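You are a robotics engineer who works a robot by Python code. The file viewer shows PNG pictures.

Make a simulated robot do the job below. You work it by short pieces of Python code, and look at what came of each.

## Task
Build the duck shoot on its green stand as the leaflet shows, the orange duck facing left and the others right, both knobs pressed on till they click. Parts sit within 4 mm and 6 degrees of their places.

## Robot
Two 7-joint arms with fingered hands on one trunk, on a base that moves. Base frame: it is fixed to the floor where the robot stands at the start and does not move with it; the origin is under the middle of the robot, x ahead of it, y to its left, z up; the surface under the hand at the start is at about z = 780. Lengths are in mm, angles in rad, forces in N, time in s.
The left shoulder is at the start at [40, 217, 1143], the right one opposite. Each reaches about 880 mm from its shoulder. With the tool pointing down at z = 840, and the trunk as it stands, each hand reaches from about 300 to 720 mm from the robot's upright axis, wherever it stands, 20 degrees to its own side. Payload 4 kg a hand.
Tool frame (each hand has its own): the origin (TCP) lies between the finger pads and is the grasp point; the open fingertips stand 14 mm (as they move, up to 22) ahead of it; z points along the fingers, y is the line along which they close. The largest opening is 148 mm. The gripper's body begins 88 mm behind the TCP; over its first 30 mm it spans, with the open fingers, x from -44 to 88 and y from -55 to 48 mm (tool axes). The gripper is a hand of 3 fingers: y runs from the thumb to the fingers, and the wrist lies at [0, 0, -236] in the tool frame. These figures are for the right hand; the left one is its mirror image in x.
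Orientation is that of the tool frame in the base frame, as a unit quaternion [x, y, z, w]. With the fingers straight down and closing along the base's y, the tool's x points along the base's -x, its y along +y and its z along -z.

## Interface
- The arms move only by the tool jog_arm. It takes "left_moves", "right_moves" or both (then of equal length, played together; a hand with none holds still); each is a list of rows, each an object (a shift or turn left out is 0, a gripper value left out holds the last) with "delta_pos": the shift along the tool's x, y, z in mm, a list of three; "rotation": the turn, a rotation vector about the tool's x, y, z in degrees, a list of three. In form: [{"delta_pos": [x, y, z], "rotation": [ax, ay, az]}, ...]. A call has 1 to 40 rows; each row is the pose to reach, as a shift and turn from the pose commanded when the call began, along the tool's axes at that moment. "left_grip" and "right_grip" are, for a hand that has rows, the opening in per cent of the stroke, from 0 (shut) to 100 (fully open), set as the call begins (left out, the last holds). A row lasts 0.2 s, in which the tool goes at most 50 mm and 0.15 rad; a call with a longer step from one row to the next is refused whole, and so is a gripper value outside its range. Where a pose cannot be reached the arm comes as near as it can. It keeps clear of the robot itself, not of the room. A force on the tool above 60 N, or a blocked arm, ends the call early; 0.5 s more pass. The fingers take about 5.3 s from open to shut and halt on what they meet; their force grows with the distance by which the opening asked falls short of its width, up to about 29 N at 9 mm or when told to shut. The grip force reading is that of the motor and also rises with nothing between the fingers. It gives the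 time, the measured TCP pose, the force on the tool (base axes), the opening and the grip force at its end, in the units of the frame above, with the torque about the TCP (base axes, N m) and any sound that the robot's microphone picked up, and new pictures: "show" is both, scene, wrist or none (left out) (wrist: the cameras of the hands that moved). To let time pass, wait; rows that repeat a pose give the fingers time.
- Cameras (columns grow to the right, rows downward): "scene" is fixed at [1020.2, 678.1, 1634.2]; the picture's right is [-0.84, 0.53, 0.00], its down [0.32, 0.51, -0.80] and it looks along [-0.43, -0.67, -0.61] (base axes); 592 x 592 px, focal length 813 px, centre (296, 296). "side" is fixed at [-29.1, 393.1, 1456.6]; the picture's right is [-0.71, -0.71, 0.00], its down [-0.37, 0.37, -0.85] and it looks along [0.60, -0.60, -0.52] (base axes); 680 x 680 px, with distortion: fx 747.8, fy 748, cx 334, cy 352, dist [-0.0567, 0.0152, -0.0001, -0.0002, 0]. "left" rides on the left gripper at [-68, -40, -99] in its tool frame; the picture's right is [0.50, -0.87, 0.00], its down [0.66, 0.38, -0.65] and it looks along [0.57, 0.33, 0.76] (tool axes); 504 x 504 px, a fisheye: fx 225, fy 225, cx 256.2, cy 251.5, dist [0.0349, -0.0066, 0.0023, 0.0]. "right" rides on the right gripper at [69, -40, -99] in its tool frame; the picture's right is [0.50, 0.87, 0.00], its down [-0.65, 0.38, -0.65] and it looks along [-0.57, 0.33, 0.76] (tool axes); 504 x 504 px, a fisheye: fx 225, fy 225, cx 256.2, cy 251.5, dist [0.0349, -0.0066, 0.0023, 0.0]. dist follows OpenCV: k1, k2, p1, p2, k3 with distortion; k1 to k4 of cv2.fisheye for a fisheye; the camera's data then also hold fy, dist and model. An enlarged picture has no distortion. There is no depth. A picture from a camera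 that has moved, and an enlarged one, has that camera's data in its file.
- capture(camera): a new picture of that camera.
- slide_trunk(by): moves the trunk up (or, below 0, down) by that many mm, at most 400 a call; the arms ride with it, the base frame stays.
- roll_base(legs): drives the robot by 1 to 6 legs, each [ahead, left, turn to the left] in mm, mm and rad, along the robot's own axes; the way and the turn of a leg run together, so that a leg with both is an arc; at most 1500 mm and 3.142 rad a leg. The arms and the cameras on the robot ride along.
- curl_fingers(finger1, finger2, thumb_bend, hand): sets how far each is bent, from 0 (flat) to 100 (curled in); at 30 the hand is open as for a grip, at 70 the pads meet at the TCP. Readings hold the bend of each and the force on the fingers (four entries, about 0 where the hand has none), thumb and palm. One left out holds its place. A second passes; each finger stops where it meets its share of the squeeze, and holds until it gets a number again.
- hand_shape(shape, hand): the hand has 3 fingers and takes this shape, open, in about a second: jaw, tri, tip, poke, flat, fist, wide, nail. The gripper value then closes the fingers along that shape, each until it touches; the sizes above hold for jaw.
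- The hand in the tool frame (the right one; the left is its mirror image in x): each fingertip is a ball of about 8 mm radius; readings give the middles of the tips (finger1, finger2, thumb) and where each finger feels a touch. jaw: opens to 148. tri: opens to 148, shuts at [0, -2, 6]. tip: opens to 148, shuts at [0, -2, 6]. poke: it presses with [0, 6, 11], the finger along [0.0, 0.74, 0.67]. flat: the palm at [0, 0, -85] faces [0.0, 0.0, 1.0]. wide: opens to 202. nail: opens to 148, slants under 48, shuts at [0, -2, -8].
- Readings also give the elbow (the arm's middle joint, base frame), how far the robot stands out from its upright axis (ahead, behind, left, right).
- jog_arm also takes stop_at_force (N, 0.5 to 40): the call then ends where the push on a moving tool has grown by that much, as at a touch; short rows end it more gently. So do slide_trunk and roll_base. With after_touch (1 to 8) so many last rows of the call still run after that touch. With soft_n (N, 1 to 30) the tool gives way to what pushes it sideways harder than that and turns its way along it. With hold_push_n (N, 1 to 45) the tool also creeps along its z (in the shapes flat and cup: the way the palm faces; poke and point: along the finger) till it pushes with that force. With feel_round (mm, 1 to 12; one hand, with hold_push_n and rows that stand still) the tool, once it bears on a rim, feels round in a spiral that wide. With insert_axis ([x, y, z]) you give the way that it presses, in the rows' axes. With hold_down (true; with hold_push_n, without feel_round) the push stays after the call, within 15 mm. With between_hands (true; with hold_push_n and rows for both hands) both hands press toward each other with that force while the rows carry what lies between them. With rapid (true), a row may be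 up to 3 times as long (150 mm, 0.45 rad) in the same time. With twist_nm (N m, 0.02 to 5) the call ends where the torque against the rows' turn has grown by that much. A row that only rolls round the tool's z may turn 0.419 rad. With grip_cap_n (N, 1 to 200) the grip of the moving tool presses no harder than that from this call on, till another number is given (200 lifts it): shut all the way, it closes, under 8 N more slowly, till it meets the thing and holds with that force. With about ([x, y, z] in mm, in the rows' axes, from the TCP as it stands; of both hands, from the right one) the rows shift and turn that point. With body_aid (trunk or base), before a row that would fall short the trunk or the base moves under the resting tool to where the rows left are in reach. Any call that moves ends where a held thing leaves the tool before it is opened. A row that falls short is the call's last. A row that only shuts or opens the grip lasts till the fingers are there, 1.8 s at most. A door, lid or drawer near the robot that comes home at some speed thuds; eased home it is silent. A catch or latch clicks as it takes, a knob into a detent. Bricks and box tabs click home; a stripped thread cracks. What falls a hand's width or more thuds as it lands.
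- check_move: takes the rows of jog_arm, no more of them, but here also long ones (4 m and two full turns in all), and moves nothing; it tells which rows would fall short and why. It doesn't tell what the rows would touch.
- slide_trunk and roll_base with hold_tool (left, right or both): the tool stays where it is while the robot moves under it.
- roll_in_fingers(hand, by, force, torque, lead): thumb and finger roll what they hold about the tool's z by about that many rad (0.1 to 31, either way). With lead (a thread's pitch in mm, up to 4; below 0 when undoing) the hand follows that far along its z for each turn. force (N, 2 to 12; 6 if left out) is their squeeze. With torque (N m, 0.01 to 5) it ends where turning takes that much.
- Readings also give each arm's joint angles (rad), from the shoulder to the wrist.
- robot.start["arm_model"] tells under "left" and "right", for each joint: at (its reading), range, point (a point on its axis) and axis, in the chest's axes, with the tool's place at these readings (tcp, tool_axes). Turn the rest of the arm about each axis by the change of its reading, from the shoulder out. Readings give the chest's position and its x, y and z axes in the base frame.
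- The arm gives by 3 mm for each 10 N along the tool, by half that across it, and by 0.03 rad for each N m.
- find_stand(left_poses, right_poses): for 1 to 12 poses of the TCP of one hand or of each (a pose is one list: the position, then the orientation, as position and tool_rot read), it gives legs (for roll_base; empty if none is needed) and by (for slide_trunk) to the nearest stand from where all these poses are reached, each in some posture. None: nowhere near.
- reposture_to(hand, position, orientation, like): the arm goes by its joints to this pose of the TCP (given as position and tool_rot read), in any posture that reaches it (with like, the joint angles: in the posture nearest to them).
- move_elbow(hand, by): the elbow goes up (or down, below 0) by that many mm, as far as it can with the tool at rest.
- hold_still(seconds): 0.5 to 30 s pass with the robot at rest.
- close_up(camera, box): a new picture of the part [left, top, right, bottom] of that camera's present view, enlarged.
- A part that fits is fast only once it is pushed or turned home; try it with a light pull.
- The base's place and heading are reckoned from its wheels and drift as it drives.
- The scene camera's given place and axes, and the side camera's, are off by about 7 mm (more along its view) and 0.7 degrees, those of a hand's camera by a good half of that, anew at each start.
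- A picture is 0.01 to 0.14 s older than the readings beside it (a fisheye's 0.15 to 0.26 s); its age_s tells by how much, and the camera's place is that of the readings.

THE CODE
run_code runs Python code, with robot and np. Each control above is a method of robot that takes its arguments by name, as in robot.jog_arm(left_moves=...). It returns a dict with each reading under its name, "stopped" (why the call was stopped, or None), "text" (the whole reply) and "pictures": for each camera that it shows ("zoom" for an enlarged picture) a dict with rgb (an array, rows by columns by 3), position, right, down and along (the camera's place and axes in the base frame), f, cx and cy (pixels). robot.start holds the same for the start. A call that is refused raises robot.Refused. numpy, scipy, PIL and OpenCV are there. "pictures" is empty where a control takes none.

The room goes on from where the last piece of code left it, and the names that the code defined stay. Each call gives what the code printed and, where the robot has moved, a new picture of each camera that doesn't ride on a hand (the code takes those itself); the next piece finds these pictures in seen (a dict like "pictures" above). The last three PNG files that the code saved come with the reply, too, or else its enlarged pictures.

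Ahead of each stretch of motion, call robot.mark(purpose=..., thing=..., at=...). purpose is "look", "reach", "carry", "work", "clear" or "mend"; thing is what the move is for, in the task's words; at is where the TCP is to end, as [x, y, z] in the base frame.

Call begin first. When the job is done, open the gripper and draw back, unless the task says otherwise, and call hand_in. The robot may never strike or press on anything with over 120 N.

Request:
begin()

```text
The code runs in /workdir/runs/start0.
clock: 0.0
left_position: [491.9, 142.9, 1037.0]
left_tool_rot: [-0.001, 1.0, 0.0, -0.001]
left_ft_force: [0.4, 0.5, -0.3]
left_wrist_torque: [-0.01, 0.0, -0.03]
left_gripper_width: 147.9
left_grip_force: 0.0
left_shape: jaw
left_bend: [30.0, 30.0, 30.0]
left_finger forces: [0.0, 0.0, 0.0, 0.1, 0.1, 0.1]
left_fingertips: [[-70.4, 40.7, 6.3], [71.1, 41.2, 6.1], [-0.8, -81.6, 5.1]]
left_joint angles: [1.874, 0.56, -1.592, 1.71, -1.993, 2.059, -1.101]
left_elbow: [349.7, 386.6, 1240.1]
right_position: [400.7, -210.4, 1087.6]
right_tool_rot: [0.001, 1.0, -0.001, -0.001]
right_ft_force: [0.4, -0.4, 0.1]
right_wrist_torque: [0.0, 0.0, 0.01]
right_gripper_width: 147.7
right_grip_force: 0.1
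right_shape: jaw
right_bend: [30.0, 30.0, 30.0]
right_finger forces: [0.0, 0.0, 0.0, 0.1, 0.0, 0.1]
right_fingertips: [[71.8, 40.5, 6.2], [-70.7, 40.7, 6.5], [0.5, -81.2, 6.5]]
right_joint angles: [1.813, 0.78, -1.253, 2.021, -2.157, 2.484, 1.936]
right_elbow: [309.1, -452.0, 1218.7]
trunk travel left (down, up): [-313.0, 192.0]
robot x, y, heading: [3.9, 0.5, -0.0]
stands out: [587.0, 276.0, 449.0, 526.0]
chest position: [6.4, 0.1, 1141.3]
chest axes: [[1.0, 0.0, -0.0045], [0.0, 1.0, 0.0004], [0.0045, -0.0004, 1.0]]
at 0 s; pictures: scene, side
```

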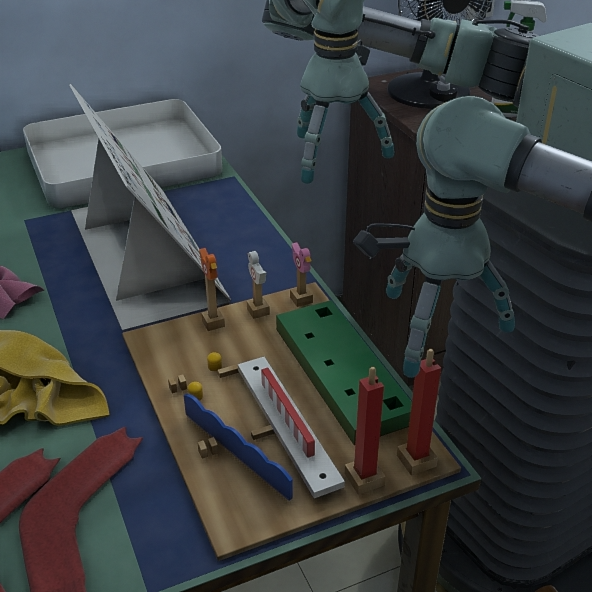

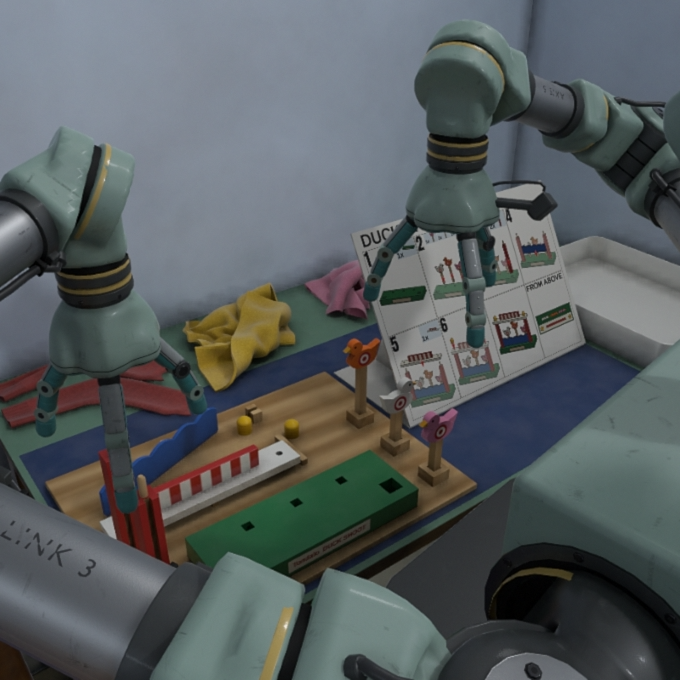

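```python
from PIL import Image
import json
def save(p,name,scale=1):
    im=Image.fromarray(np.asarray(p['rgb']).astype(np.uint8))
    if scale!=1: im=im.resize((int(im.width*scale),int(im.height*scale)),Image.LANCZOS)
    im.save(name)
print(robot.start.keys())
r=robot.close_up(camera='side',box=[340,170,600,430]); save(r['pictures']['zoom'],'a.png'); print(r['text'])
print({k:(v if k!='rgb' else v.shape) for k,v in r['pictures']['zoom'].items()})
r=robot.capture(camera='right'); save(r['pictures']['right'],'b.png',2);print({k:(v if k!='rgb' else v.shape) for k,v in r['pictures']['right'].items()})
R0=r['pictures']['right']
r=robot.capture(camera='left'); save(r['pictures']['left'],'c.png',2)
L0=r['pictures']['left']
print(robot.start['arm_model'])
```

```text
dict_keys(['stopped', 'text', 'clock', 'left_position', 'left_tool_rot', 'left_ft_force', 'left_wrist_torque', 'left_gripper_width', 'left_grip_force', 'left_shape', 'left_bend', 'left_finger forces', 'left_fingertips', 'left_joint angles', 'left_elbow', 'right_position', 'right_tool_rot', 'right_ft_force', 'right_wrist_torque', 'right_gripper_width', 'right_grip_force', 'right_shape', 'right_bend', 'right_finger forces', 'right_fingertips', 'right_joint angles', 'right_elbow', 'trunk travel left (down, up)', 'robot x, y, heading', 'stands out', 'chest position', 'chest axes', 'pictures', 'arm_model'])
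2.59 times; it has an f, cx and cy of its own
{'position': array([ -29.1,  393.1, 1456.6]), 'right': array([-0.7053, -0.7089,  0.    ]), 'down': array([-0.3694,  0.3676, -0.8535]), 'along': array([ 0.605 , -0.6019, -0.5211]), 'f': 1934.7, 'cx': -15.6, 'cy': 476.0, 'age_s': 0.105, 'rgb': (680, 680, 3)}
{'position': array([ 332.3, -250.6, 1188.7]), 'right': array([-4.996e-01,  8.663e-01, -8.000e-04]), 'down': array([0.6553, 0.3784, 0.6539]), 'along': array([ 0.5666,  0.3261, -0.7566]), 'f': 225.0, 'cx': 256.2, 'cy': 251.5, 'fy': 225.0, 'dist': array([ 0.0349, -0.0066,  0.0023,  0.    ]), 'model': 'fisheye', 'age_s': 0.166, 'rgb': (504, 504, 3)}
{'left': {'at': [1.87466, 0.56043, -1.59104, 1.71095, -1.99247, 2.05879, -1.10165], 'range': [[-1.15192, 2.96706], [-0.40143, 2.56563], [-2.56563, 2.56563], [0.03491, 2.51327], [-2.86234, 2.86234], [-2.86234, 2.86234], [-3.00197, 3.00197]], 'point': [[34.8, 146.8, 0.9], [34.8, 217.0, 0.9], [123.2, 275.2, 29.1], [345.0, 385.7, 99.0], [406.2, 316.8, 116.6], [480.8, 144.4, 136.5], [481.2, 144.4, 81.5]], 'axis': [[0.0, -1.0, 0.0004], [-0.3036, 0.0004, 0.9528], [-0.8071, -0.5316, -0.257], [0.2933, 0.0168, -0.9559], [-0.3947, 0.9128, -0.105], [0.3866, 0.773, 0.5031], [-0.0082, 0.0004, 1.0]], 'slides': [False, False, False, False, False, False, False], 'tcp': [482.7, 144.3, -99.2], 'tool_axes': [[-1.0, -0.001, -0.0082], [-0.001, 1.0, -0.0004], [0.0082, -0.0004, -1.0]]}, 'right': {'at': [1.81375, 0.78069, -1.25227, 2.02127, -2.15793, 2.48413, 1.93609], 'range': [[-1.15192, 2.96706], [-0.40143, 2.56563], [-2.56563, 2.56563], [0.03491, 2.51327], [-2.86234, 2.86234], [-2.86234, 2.86234], [-3.00197, 3.00197]], 'point': [[34.8, -146.0, 1.0], [34.8, -216.1, 1.1], [110.3, -293.2, 20.2], [303.6, -452.8, 78.7], [348.7, -381.8, 120.2], [389.3, -209.2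, 185.3], [389.7, -209.2, 130.3]], 'axis': [[0.0, -1.0, 0.0004], [0.2449, -0.0004, -0.9695], [0.6888, -0.7037, 0.1743], [-0.4462, -0.2222, 0.8669], [0.2145, 0.9139, 0.3446], [-0.3051, 0.8086, -0.5031], [0.0081, -0.0006, -1.0]], 'slides': [False, False, False, False, False, False, False], 'tcp': [391.2, -209.3, -50.4], 'tool_axes': [[-1.0, 0.0002, -0.0081], [0.0002, 1.0, -0.0006], [0.0081, -0.0006, -1.0]]}}
at 0 s; pictures: a.png, b.png, c.png
```

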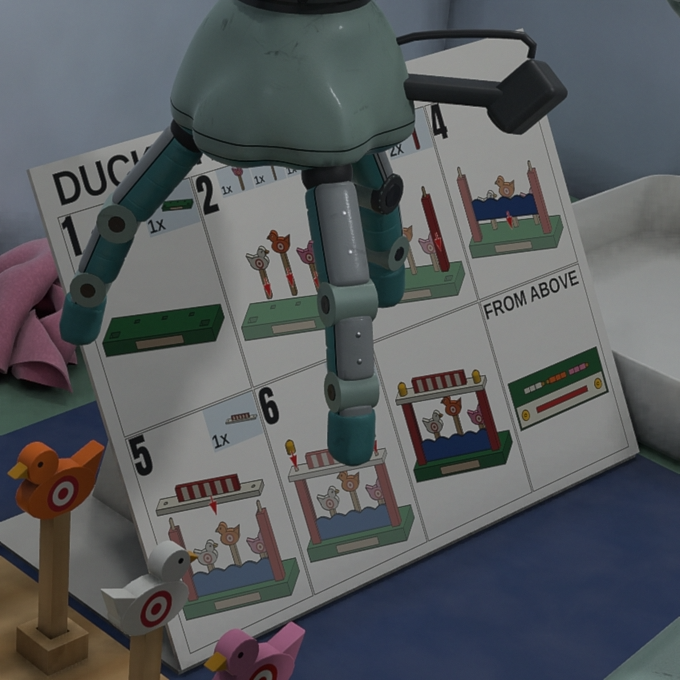

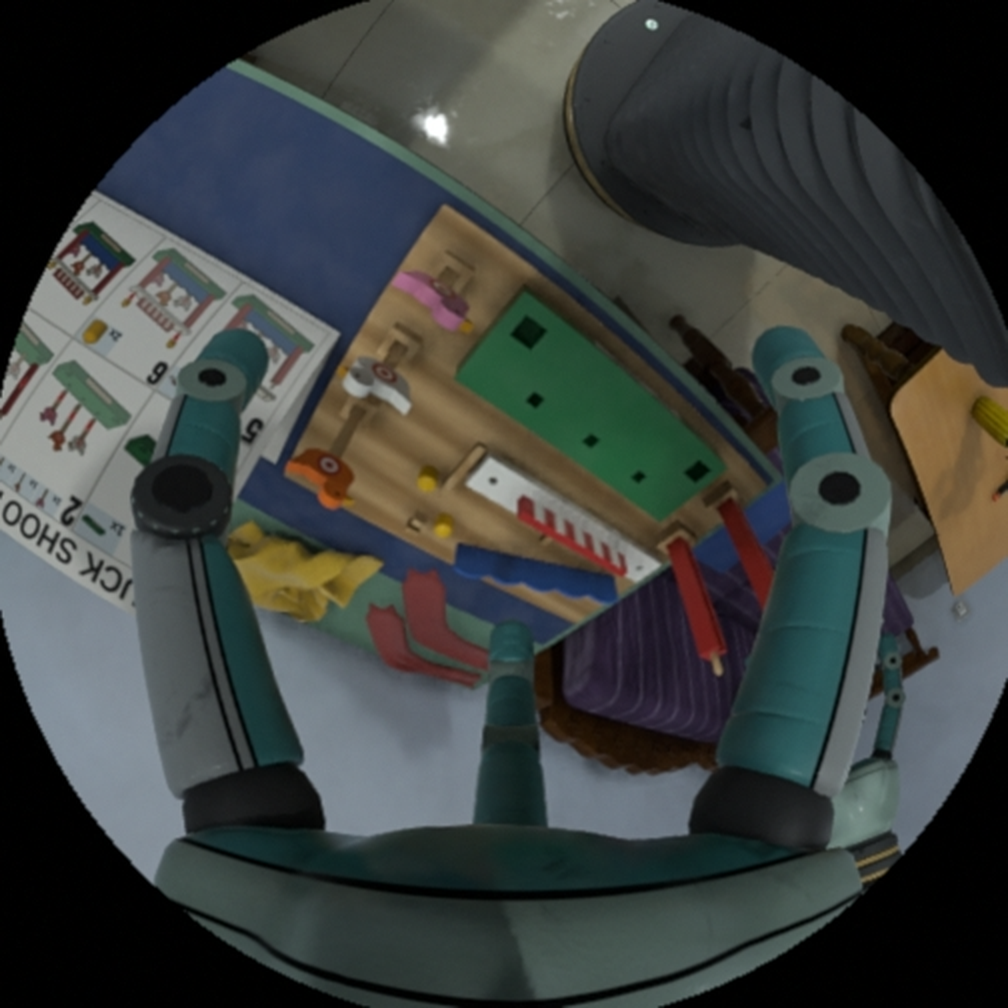

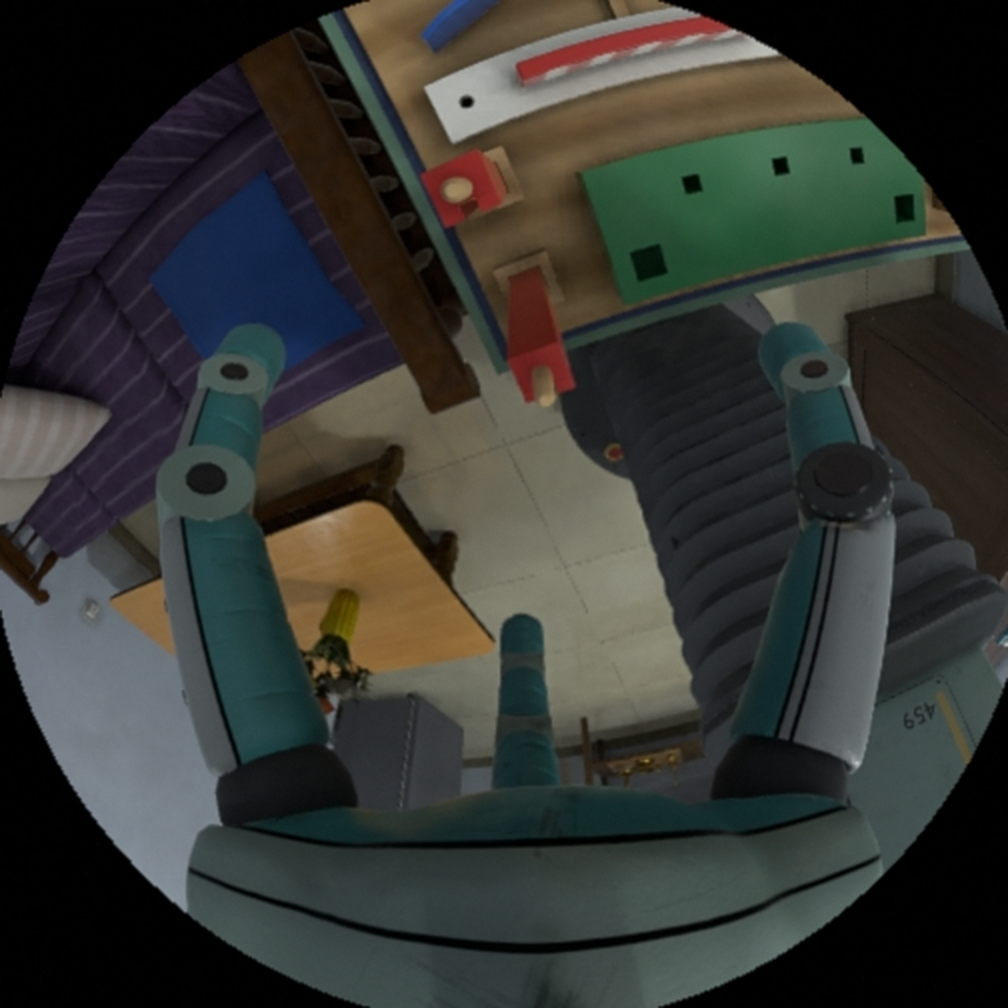

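```python
def zoom(cam,box,name=None):
    r=robot.close_up(camera=cam,box=[int(b) for b in box]); p=r['pictures']['zoom']
    if name: save(p,name)
    return p
zoom('side',[480,270,590,380],'a.png')
zoom('side',[485,195,575,285],'b.png')
zoom('side',[415,220,505,310],'c.png')
```

```text
at 0 s; pictures: a.png, b.png, c.png
```

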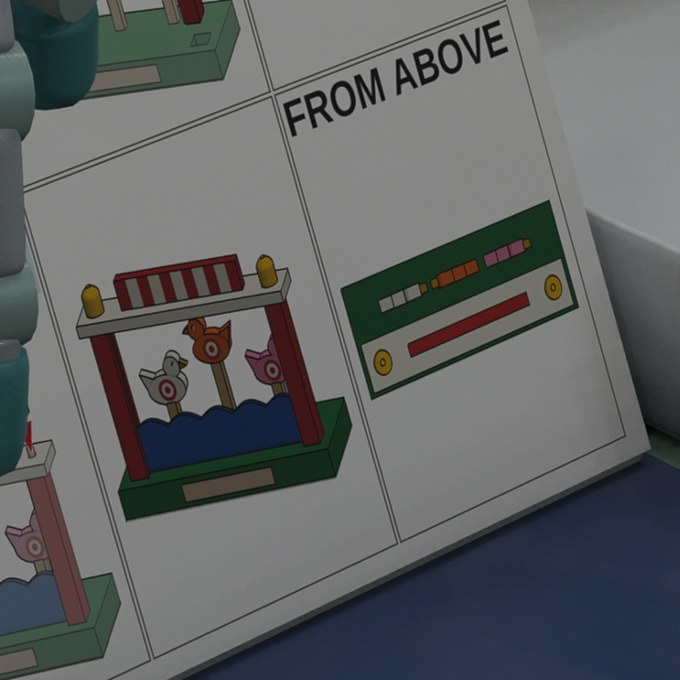

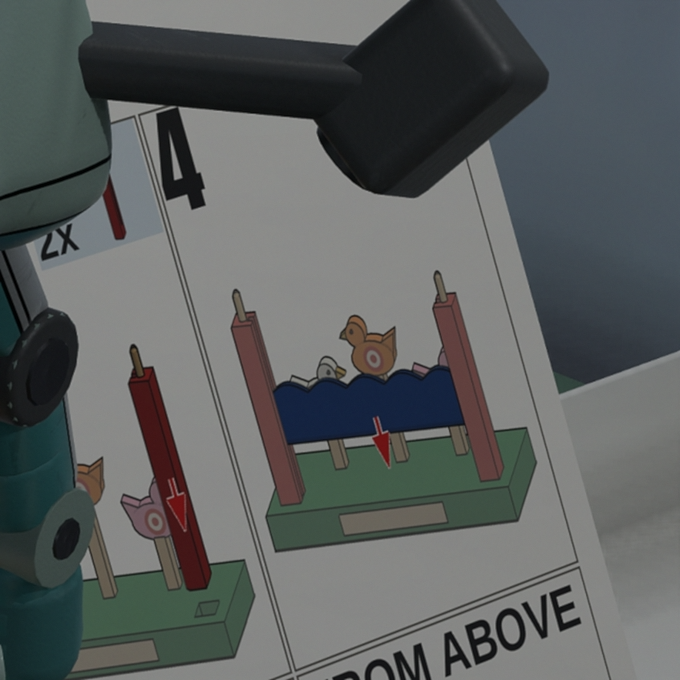

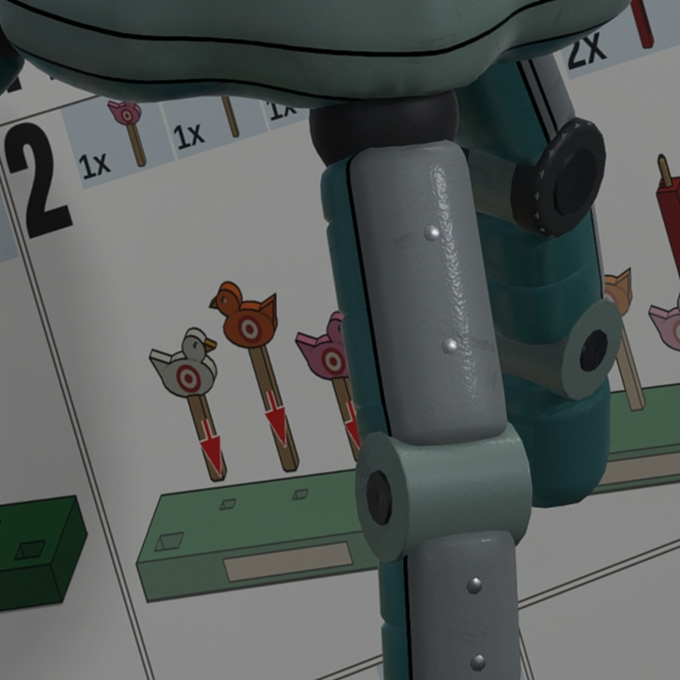

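```python
zoom('side',[385,305,505,425],'a.png')
p=zoom('right',[0,90,180,310],'b.png'); print(p['rgb'].shape)
zoom('scene',[150,230,470,550],'c.png')
```

```text
(504, 504, 3)
at 0 s; pictures: a.png, b.png, c.png
```

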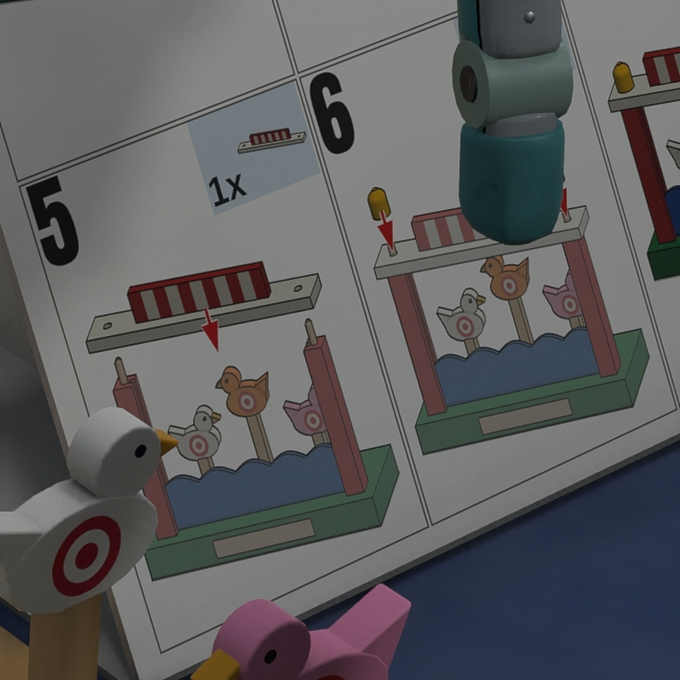

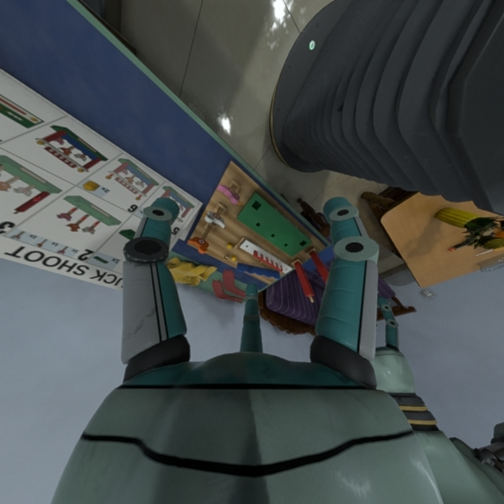

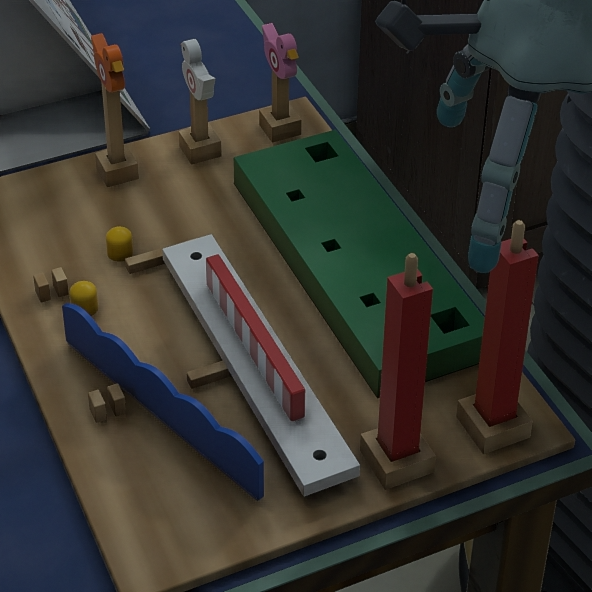

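```python
zoom('scene',[155,340,325,510],'a.png')
zoom('side',[90,370,320,600],'b.png')
zoom('side',[320,325,490,495],'c.png')
```

```text
at 0 s; pictures: a.png, b.png, c.png
```

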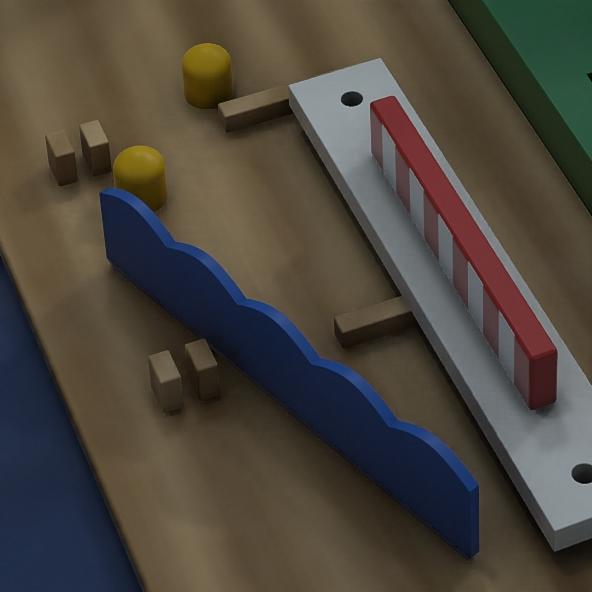

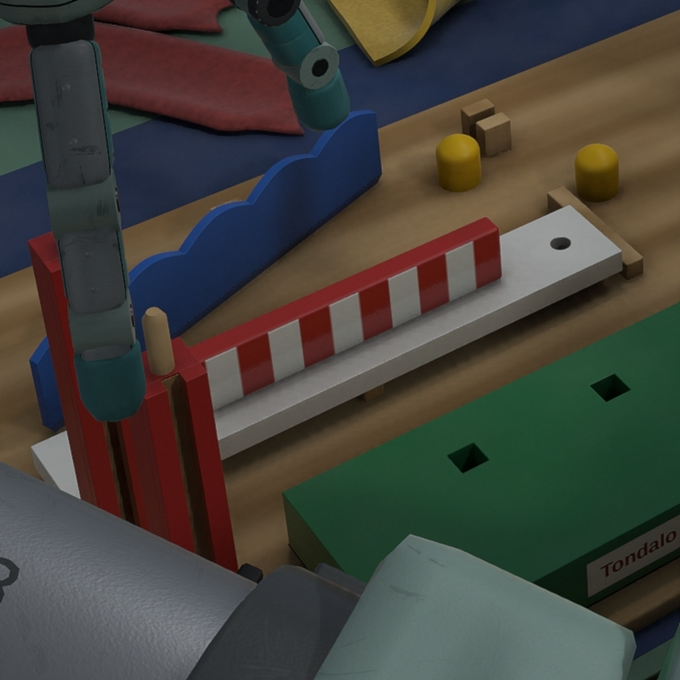

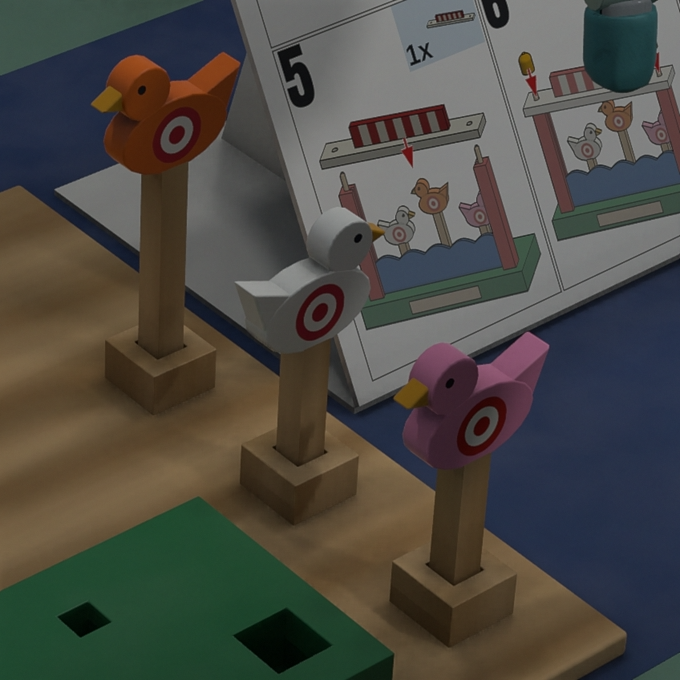

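```python
p=zoom('right',[190,200,340,330],'a.png')
p=zoom('left',[190,55,310,215],'b.png')
zoom('scene',[330,335,460,500],'c.png')
```

```text
at 0 s; pictures: a.png, b.png, c.png
```

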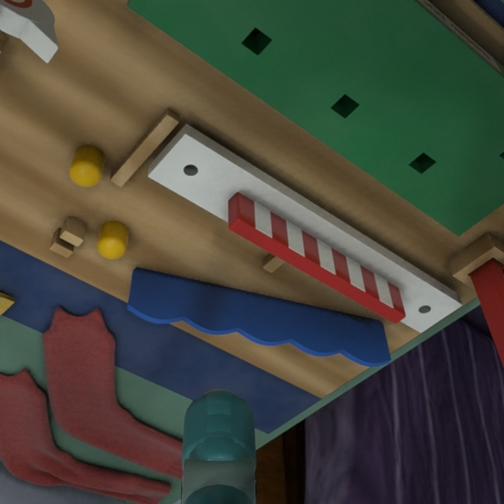

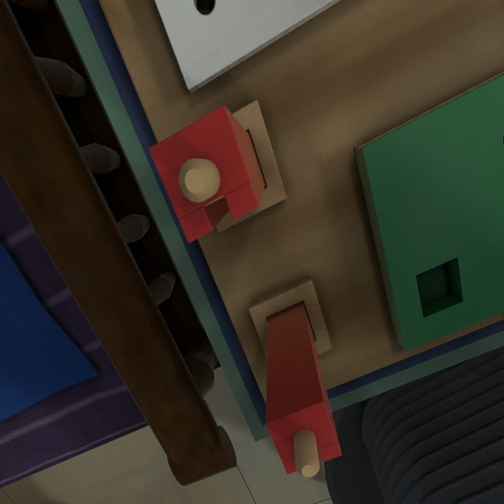

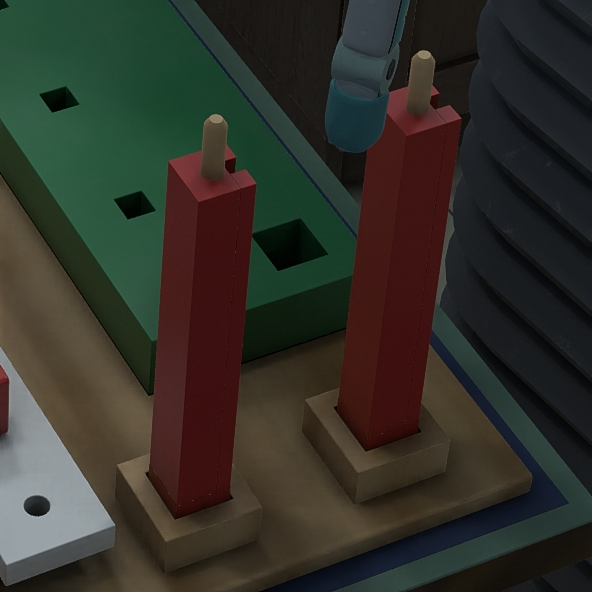

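```python
import cv2
from scipy.spatial.transform import Rotation as Rot
from scipy.optimize import least_squares
from PIL import ImageDraw
np.set_printoptions(precision=2,suppress=True,linewidth=150)
def camR(p):
    R=np.array([p['right'],p['down'],p['along']],float).T
    U,_,Vt=np.linalg.svd(R); return U@Vt
def cam_dir(p,uv):
    uv=np.array(uv,float).reshape(-1,1,2)
    K=np.array([[p['f'],0,p['cx']],[0,p.get('fy',p['f']),p['cy']],[0,0,1]])
    if p.get('dist') is None:
        n=(uv[:,0]-[p['cx'],p['cy']])/[K[0,0],K[1,1]]
    elif p.get('model')=='fisheye':
        n=cv2.fisheye.undistortPoints(uv,K,np.array(p['dist'],float))[:,0]
    else:
        n=cv2.undistortPoints(uv,K,np.array(p['dist'],float))[:,0]
    d=np.c_[n,np.ones(len(n))]; return d/np.linalg.norm(d,axis=1)[:,None]
def ray(p,uv): return np.array(p['position'],float),(camR(p)@cam_dir(p,uv)[0])
def tri(obs):
    A=np.zeros((3,3));b=np.zeros(3);rs=[ray(p,uv) for p,uv in obs]
    for o,d in rs:
        M=np.eye(3)-np.outer(d,d);A+=M;b+=M@o
    X=np.linalg.solve(A,b)
    return X,[round(float(np.linalg.norm(np.cross(X-o,d))),1) for o,d in rs]
def onz(p,uv,z):
    o,d=ray(p,uv); return o+d*(z-o[2])/d[2]
SC0=robot.start['pictures']['scene'];SD0=robot.start['pictures']['side']
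for p in (SC0,SD0,L0,R0): print({k:(v if k!='rgb' else v.shape) for k,v in p.items()})
print(tri([(SC0,(323,312)),(SD0,(391,486)),(R0,(264,165.5)),(L0,(452.5,104))]))
print(tri([(SC0,(309,335)),(SD0,(342,481)),(R0,(267.5,200)),(L0,(428,78))]))
print(tri([(SC0,(329,362)),(SD0,(297,502)),(R0,(295.5,220)),(L0,(390,83))]))
print(tri([(SC0,(350,392)),(SD0,(248,526)),(R0,(319.5,238)),(L0,(346,92))]))
print(tri([(SC0,(393,403)),(R0,(349,235.5)),(L0,(324.5,131))]))
p=zoom('left',[285,50,475,160],'a.png'); print({k:(v if k!='rgb' else v.shape) for k,v in p.items()})
p=zoom('right',[220,135,370,270],'b.png'); print({k:(v if k!='rgb' else v.shape) for k,v in p.items()})
print(robot.start['text'])
```

```text
{'position': array([1020.2,  678.1, 1634.2]), 'right': array([-0.84,  0.53,  0.  ]), 'down': array([ 0.32,  0.51, -0.8 ]), 'along': array([-0.43, -0.67, -0.61]), 'f': 813.3, 'cx': 296.0, 'cy': 296.0, 'age_s': 0.097, 'rgb': (592, 592, 3)}
{'position': array([ -29.1,  393.1, 1456.6]), 'right': array([-0.71, -0.71,  0.  ]), 'down': array([-0.37,  0.37, -0.85]), 'along': array([ 0.6 , -0.6 , -0.52]), 'f': 747.8, 'cx': 334.0, 'cy': 352.0, 'fy': 748.0, 'dist': array([-0.06,  0.02, -0.  , -0.  ,  0.  ]), 'model': 'radial', 'age_s': 0.105, 'rgb': (680, 680, 3)}
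{'position': array([ 560.7,  105. , 1136.9]), 'right': array([-0.5 , -0.87,  0.  ]), 'down': array([-0.66,  0.38,  0.65]), 'along': array([-0.57,  0.33, -0.76]), 'f': 225.0, 'cx': 256.2, 'cy': 251.5, 'fy': 225.0, 'dist': array([ 0.03, -0.01,  0.  ,  0.  ]), 'model': 'fisheye', 'age_s': 0.194, 'rgb': (504, 504, 3)}
{'position': array([ 332.3, -250.6, 1188.7]), 'right': array([-0.5 ,  0.87, -0.  ]), 'down': array([0.66, 0.38, 0.65]), 'along': array([ 0.57,  0.33, -0.76]), 'f': 225.0, 'cx': 256.2, 'cy': 251.5, 'fy': 225.0, 'dist': array([ 0.03, -0.01,  0.  ,  0.  ]), 'model': 'fisheye', 'age_s': 0.166, 'rgb': (504, 504, 3)}
(array([ 434.38, -173.66,  816.02]), [4.5, 4.7, 3.1, 6.6])
(array([ 486.23, -134.66,  817.35]), [3.8, 5.0, 4.6, 5.0])
(array([495.91, -65.11, 818.53]), [3.9, 3.9, 3.8, 4.9])
(array([505.86,   4.51, 818.74]), [3.2, 3.9, 3.5, 5.4])
(array([467.62,  54.88, 821.4 ]), [4.3, 1.8, 4.8])
{'position': array([ 560.7,  105. , 1136.9]), 'right': array([-0.5 , -0.87,  0.  ]), 'down': array([-0.66,  0.38,  0.65]), 'along': array([-0.57,  0.33, -0.76]), 'f': 250.9, 'cx': -34.2, 'cy': 537.9, 'age_s': 0.194, 'rgb': (504, 504, 3)}
{'position': array([ 332.3, -250.6, 1188.7]), 'right': array([-0.5 ,  0.87, -0.  ]), 'down': array([0.66, 0.38, 0.65]), 'along': array([ 0.57,  0.33, -0.76]), 'f': 646.5, 'cx': 113.9, 'cy': 422.6, 'age_s': 0.166, 'rgb': (504, 504, 3)}
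clock: 0.0
left_position: [491.9, 142.9, 1037.0]
left_tool_rot: [-0.001, 1.0, 0.0, -0.001]
left_ft_force: [0.4, 0.5, -0.3]
left_wrist_torque: [-0.01, 0.0, -0.03]
left_gripper_width: 147.9
left_grip_force: 0.0
left_shape: jaw
left_bend: [30.0, 30.0, 30.0]
left_finger forces: [0.0, 0.0, 0.0, 0.1, 0.1, 0.1]
left_fingertips: [[-70.4, 40.7, 6.3], [71.1, 41.2, 6.1], [-0.8, -81.6, 5.1]]
left_joint angles: [1.874, 0.56, -1.592, 1.71, -1.993, 2.059, -1.101]
left_elbow: [349.7, 386.6, 1240.1]
right_position: [400.7, -210.4, 1087.6]
right_tool_rot: [0.001, 1.0, -0.001, -0.001]
right_ft_force: [0.4, -0.4, 0.1]
right_wrist_torque: [0.0, 0.0, 0.01]
right_gripper_width: 147.7
right_grip_force: 0.1
right_shape: jaw
right_bend: [30.0, 30.0, 30.0]
right_finger forces: [0.0, 0.0, 0.0, 0.1, 0.0, 0.1]
right_fingertips: [[71.8, 40.5, 6.2], [-70.7, 40.7, 6.5], [0.5, -81.2, 6.5]]
right_joint angles: [1.813, 0.78, -1.253, 2.021, -2.157, 2.484, 1.936]
right_elbow: [309.1, -452.0, 1218.7]
trunk travel left (down, up): [-313.0, 192.0]
robot x, y, heading: [3.9, 0.5, -0.0]
stands out: [587.0, 276.0, 449.0, 526.0]
chest position: [6.4, 0.1, 1141.3]
chest axes: [[1.0, 0.0, -0.0045], [0.0, 1.0, 0.0004], [0.0045, -0.0004, 1.0]]
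at 0 s; pictures: a.png, b.png
```

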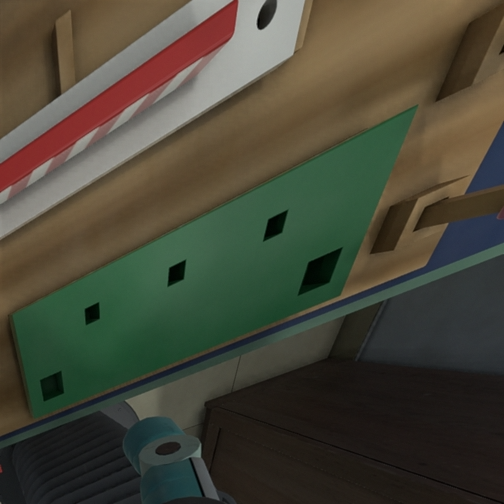

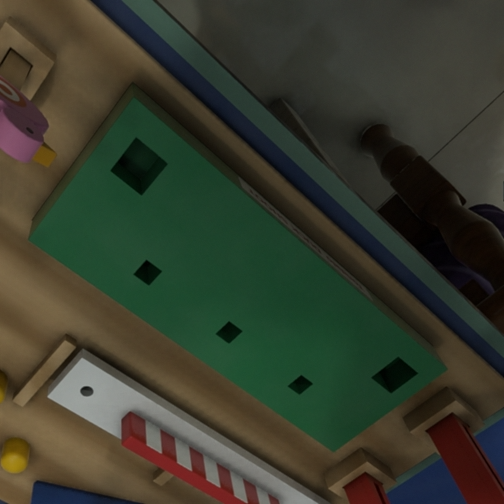

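```python
Z={}
LAST=dict(robot.start)
def pose_of(r,h): return np.array(r[h+'_position'],float),Rot.from_quat(r[h+'_tool_rot']).as_matrix()
def show(p,name,scale=None,gamma=0.7,pts=None,lines=None):
    a=np.asarray(p['rgb']).astype(float)/255
    a=(np.clip(a,0,1)**gamma*255).astype(np.uint8)
    im=Image.fromarray(a)
    if scale is None: scale=1
    if scale!=1: im=im.resize((int(im.width*scale),int(im.height*scale)),Image.LANCZOS)
    d=ImageDraw.Draw(im)
    for q in (pts if pts is not None else []):
        u,v=np.array(q[:2],float)*scale
        d.line([u-4,v,u+4,v],fill=(0,255,255));d.line([u,v-4,u,v+4],fill=(0,255,255))
    for l in (lines or []):
        d.line([tuple(np.array(q)*scale) for q in l],fill=(255,255,0))
    im.save(name)
def zz(key,cam,box,name=None,scale=None):
    r=robot.close_up(camera=cam,box=[int(b) for b in box]); p=dict(r['pictures']['zoom'])
    p['cam']=cam
    if cam in('left','right'): p['tool']=pose_of(r if cam+'_position' in r else LAST,cam)
    Z[key]=p
    if name: show(p,name,scale)
    return p
zz('sc_st1','scene',[270,293,370,393],'a.png')
zz('sc_st2','scene',[325,350,425,450],'b.png')
zz('sd_st1','side',[310,430,430,550],'c.png')
r=robot.close_up(camera='left',box=[0,0,100,100]);print(r.keys())
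print(repr(robot.start['left_tool_rot']), np.array(robot.start['left_tool_rot']).tolist())
```

```text
dict_keys(['stopped', 'text', '1.88 times; it has an f, cx and cy of its own', 'pictures'])
[-0.001, 1.0, 0.0, -0.001] [-0.001, 1.0, 0.0, -0.001]
at 0 s; pictures: a.png, b.png, c.png
```

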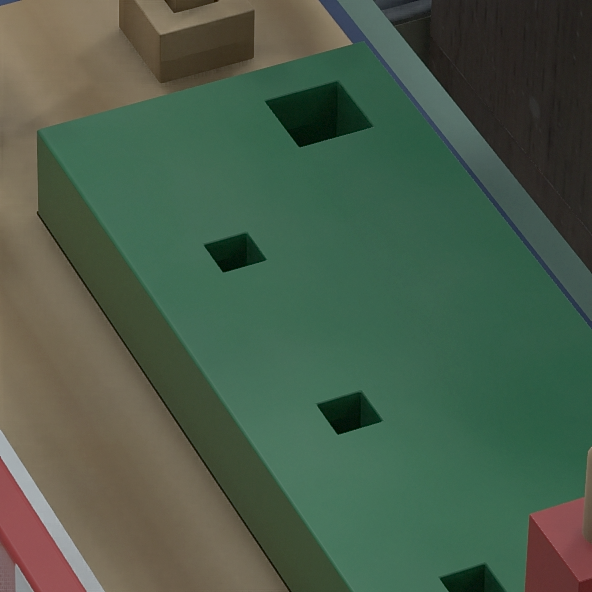

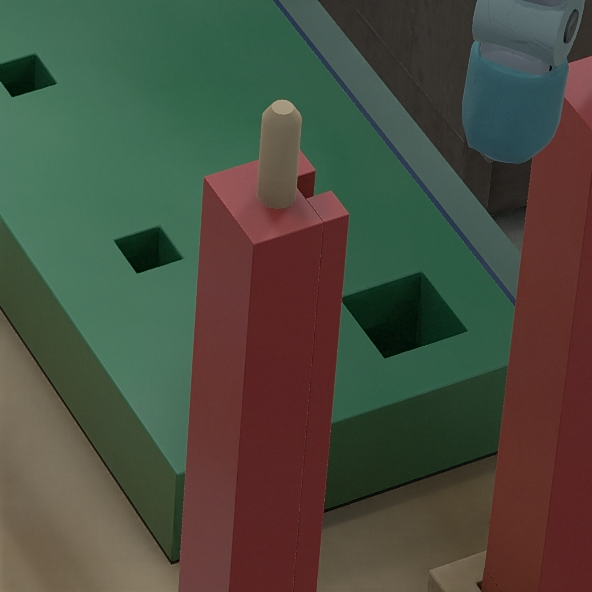

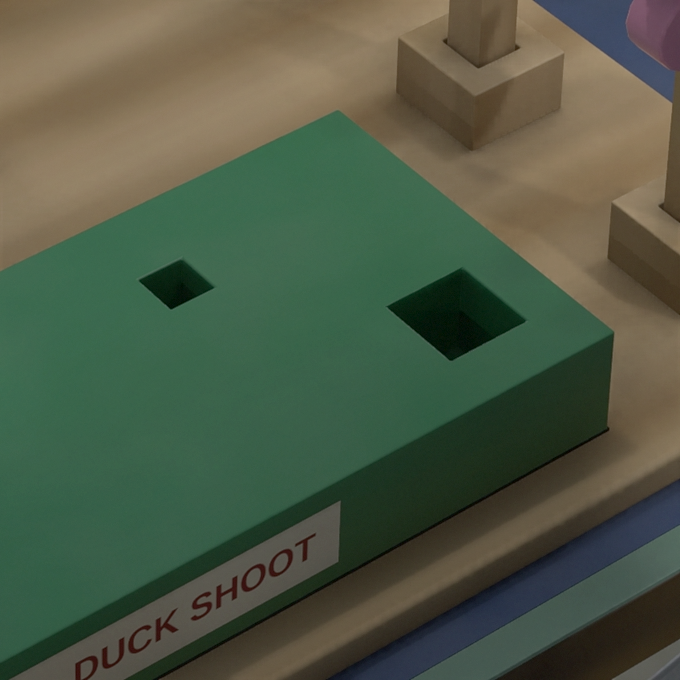

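```python
zz('sd_st2','side',[180,440,320,580],'a.png')
zz('l_st1','left',[283,72,373,162],'b.png')
zz('l_st2','left',[375,48,470,138],'c.png')
```

```text
at 0 s; pictures: a.png, b.png, c.png
```

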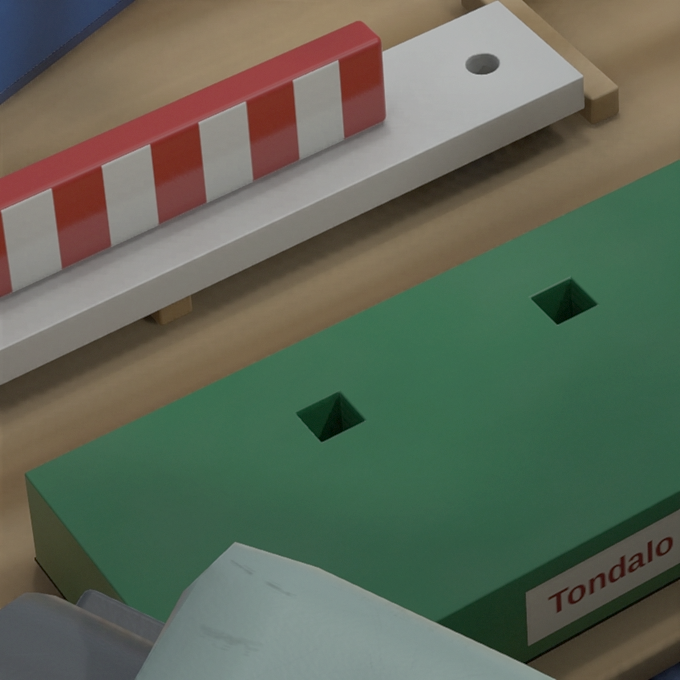

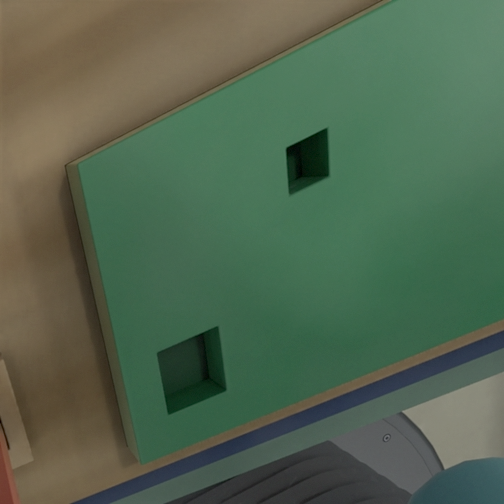

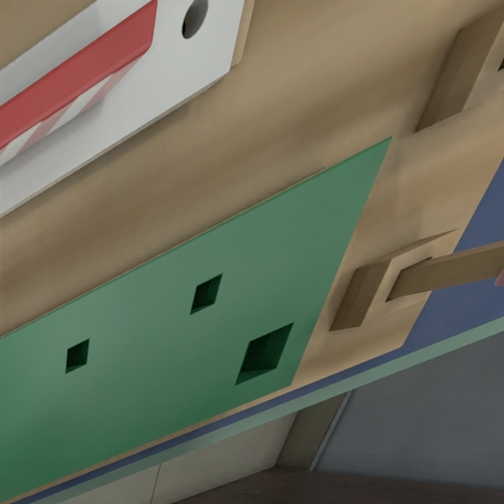

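```python
zz('r_st1','right',[222,140,307,230],'a.png')
zz('r_st2','right',[285,195,375,280],'b.png')
zz('r_rf','right',[195,210,280,295],'c.png')
```

```text
at 0 s; pictures: a.png, b.png, c.png
```

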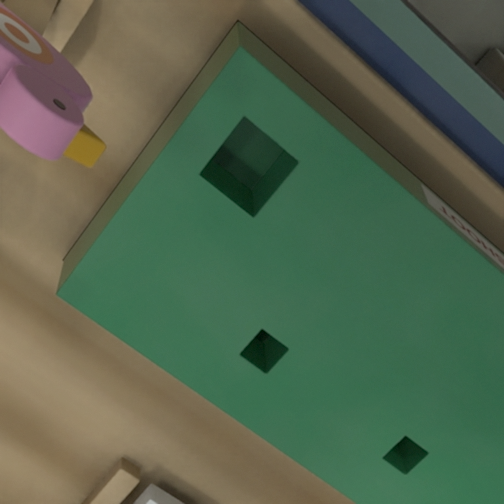

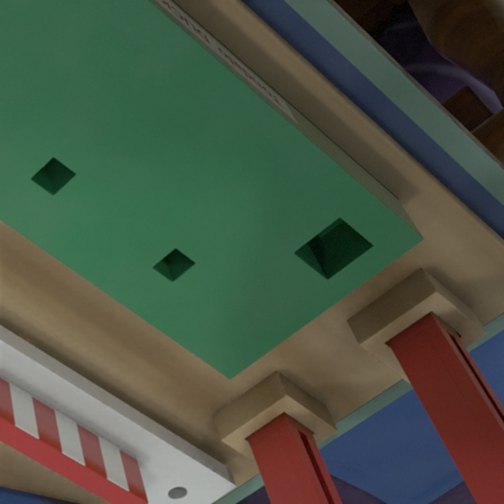

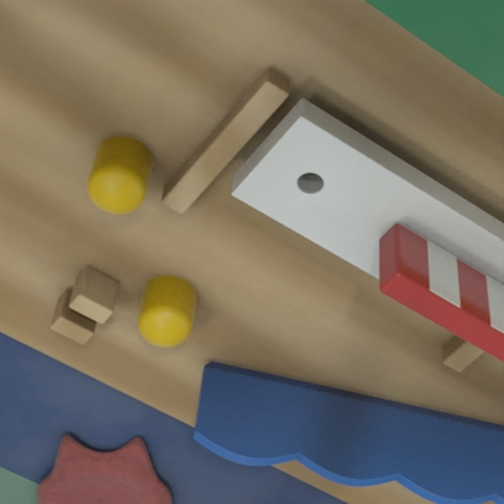

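```python
OBS={}
def ob(key,**kw):
    for n,uv in kw.items(): OBS.setdefault(n,{})[key]=uv
def hole(key,n,**kw): ob(key,**{n+'_'+k:v for k,v in kw.items()})
hole('sc_st1','PR',FR=(338,82),BR=(265,100),FL=(373,126),BL=(300,147))
hole('sc_st1','D3',FR=(247,233),BR=(204,245),FL=(266,260),BL=(223,272))
hole('sc_st1','D2',FR=(361,391),BR=(317,404),FL=(382,421),BL=(338,434))
hole('sc_st1','S',BR=(38,130),FR=(364,41)); hole('sc_st1','B',BR=(38,213))
hole('sc_st2','D1',FR=(160,226),BR=(114,240),FL=(183,258),BL=(137,273))
hole('sc_st2','PL',FR=(422,272),BR=(342,297),FL=(467,330),BL=(386,358))
hole('sc_st2','S',BL=(176,475)); hole('sc_st2','B',BL=(173,563))
hole('sd_st1','PR',BR=(462,268),BL=(387,307),FR=(526,320),FL=(451,361))
hole('sd_st1','D3',BR=(183,258),BL=(139,280),FR=(215,287),FL=(171,309))
hole('sd_st1','S',BR=(339,110),FR=(613,333)); hole('sd_st1','B',FR=(608,430))
hole('sd_st2','D2',BR=(572,278),BL=(531,298),FR=(597,303),FL=(557,324))
hole('sd_st2','D1',BR=(340,391),BL=(296,413),FR=(365,419),FL=(322,441))
hole('sd_st2','S',BL=(25,473)); hole('sd_st2','B',BL=(35,560))
hole('l_st1','D1',BL=(286,149),BR=(328,127),FL=(289,195),FR=(329,175))
hole('l_st1','PL',BL=(157,352),BR=(219,326),FL=(168,414),FR=(227,390))
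hole('l_st1','S',BL=(78,165),FL=(141,464)); hole('l_st1','B',BL=(66,166))
hole('l_st2','D2',BL=(67,349),BR=(89,338),FL=(66,374),FR=(87,364))
hole('l_st2','D3',BL=(196,286),BR=(222,273),FL=(190,315),FR=(216,303))
hole('l_st2','PR',BL=(248,342),BR=(294,322),FL=(235,385),FR=(277,367))
hole('l_st2','S',BR=(392,137),FR=(290,385))
hole('r_st1','PR',FR=(245,116),BR=(200,173),FL=(298,161),BL=(254,216))
hole('r_st1','D3',FR=(263,329),BR=(240,353),FL=(289,349),BL=(266,373))
hole('r_st1','D2',FR=(406,435),BR=(383,456),FL=(428,453),BL=(406,474))
hole('r_st1','S',FR=(240,43),BR=(57,293)); hole('r_st1','B',FR=(239,21))
hole('r_st2','D2',FR=(53,157),BR=(31,178),FL=(76,174),BL=(54,195))
hole('r_st2','D1',FR=(176,248),BR=(153,266),FL=(195,263),BL=(173,281))
hole('r_st2','PL',FR=(340,218),BR=(294,253),FL=(373,245),BL=(328,279))
hole('r_st2','S',FL=(423,238),BL=(230,378))
zz('sc_dk1','scene',[180,240,276,336],'a.png')
zz('sc_dk2','scene',[238,230,334,326],'b.png')
zz('sd_dk1','side',[322,328,432,438],'c.png')
```

```text
at 0 s; pictures: a.png, b.png, c.png
```

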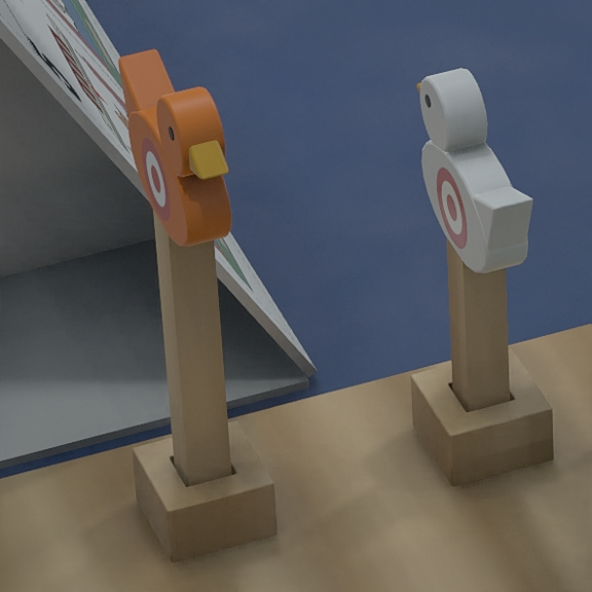

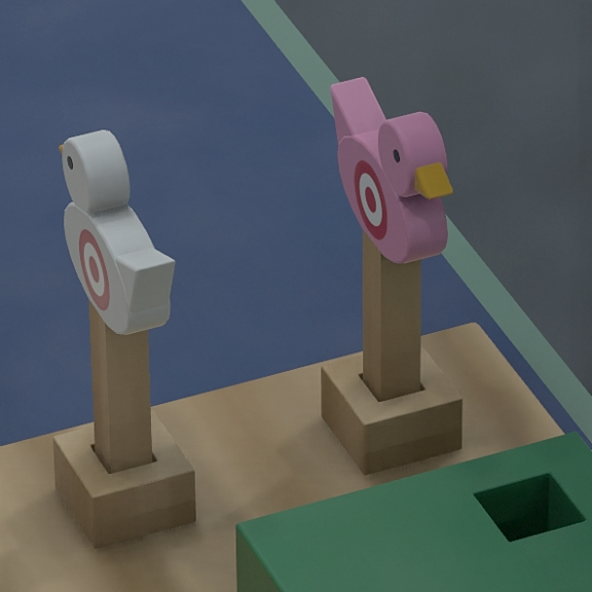

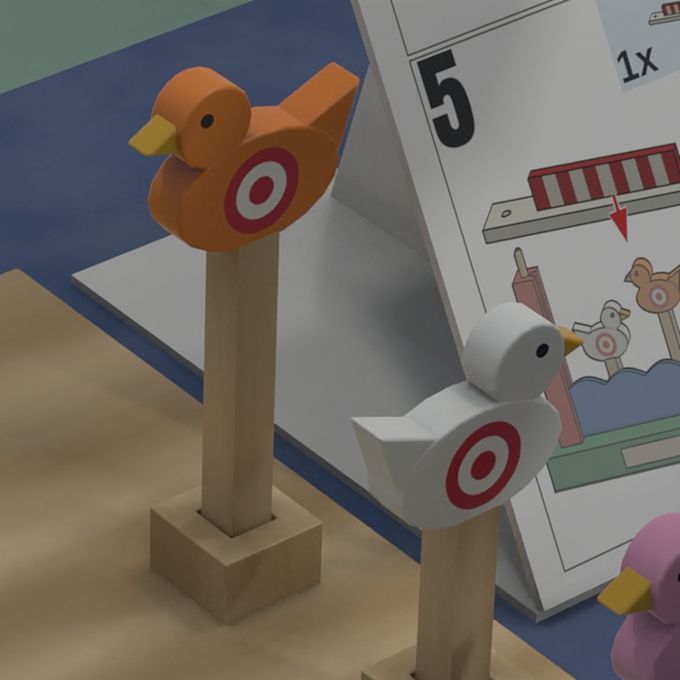

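```python
zz('sd_dk2','side',[368,378,482,492],'a.png')
zz('r_dk1','right',[165,95,255,185],'b.png')
zz('r_dk2','right',[130,165,225,260],'c.png')
```

```text
at 0 s; pictures: a.png, b.png, c.png
```

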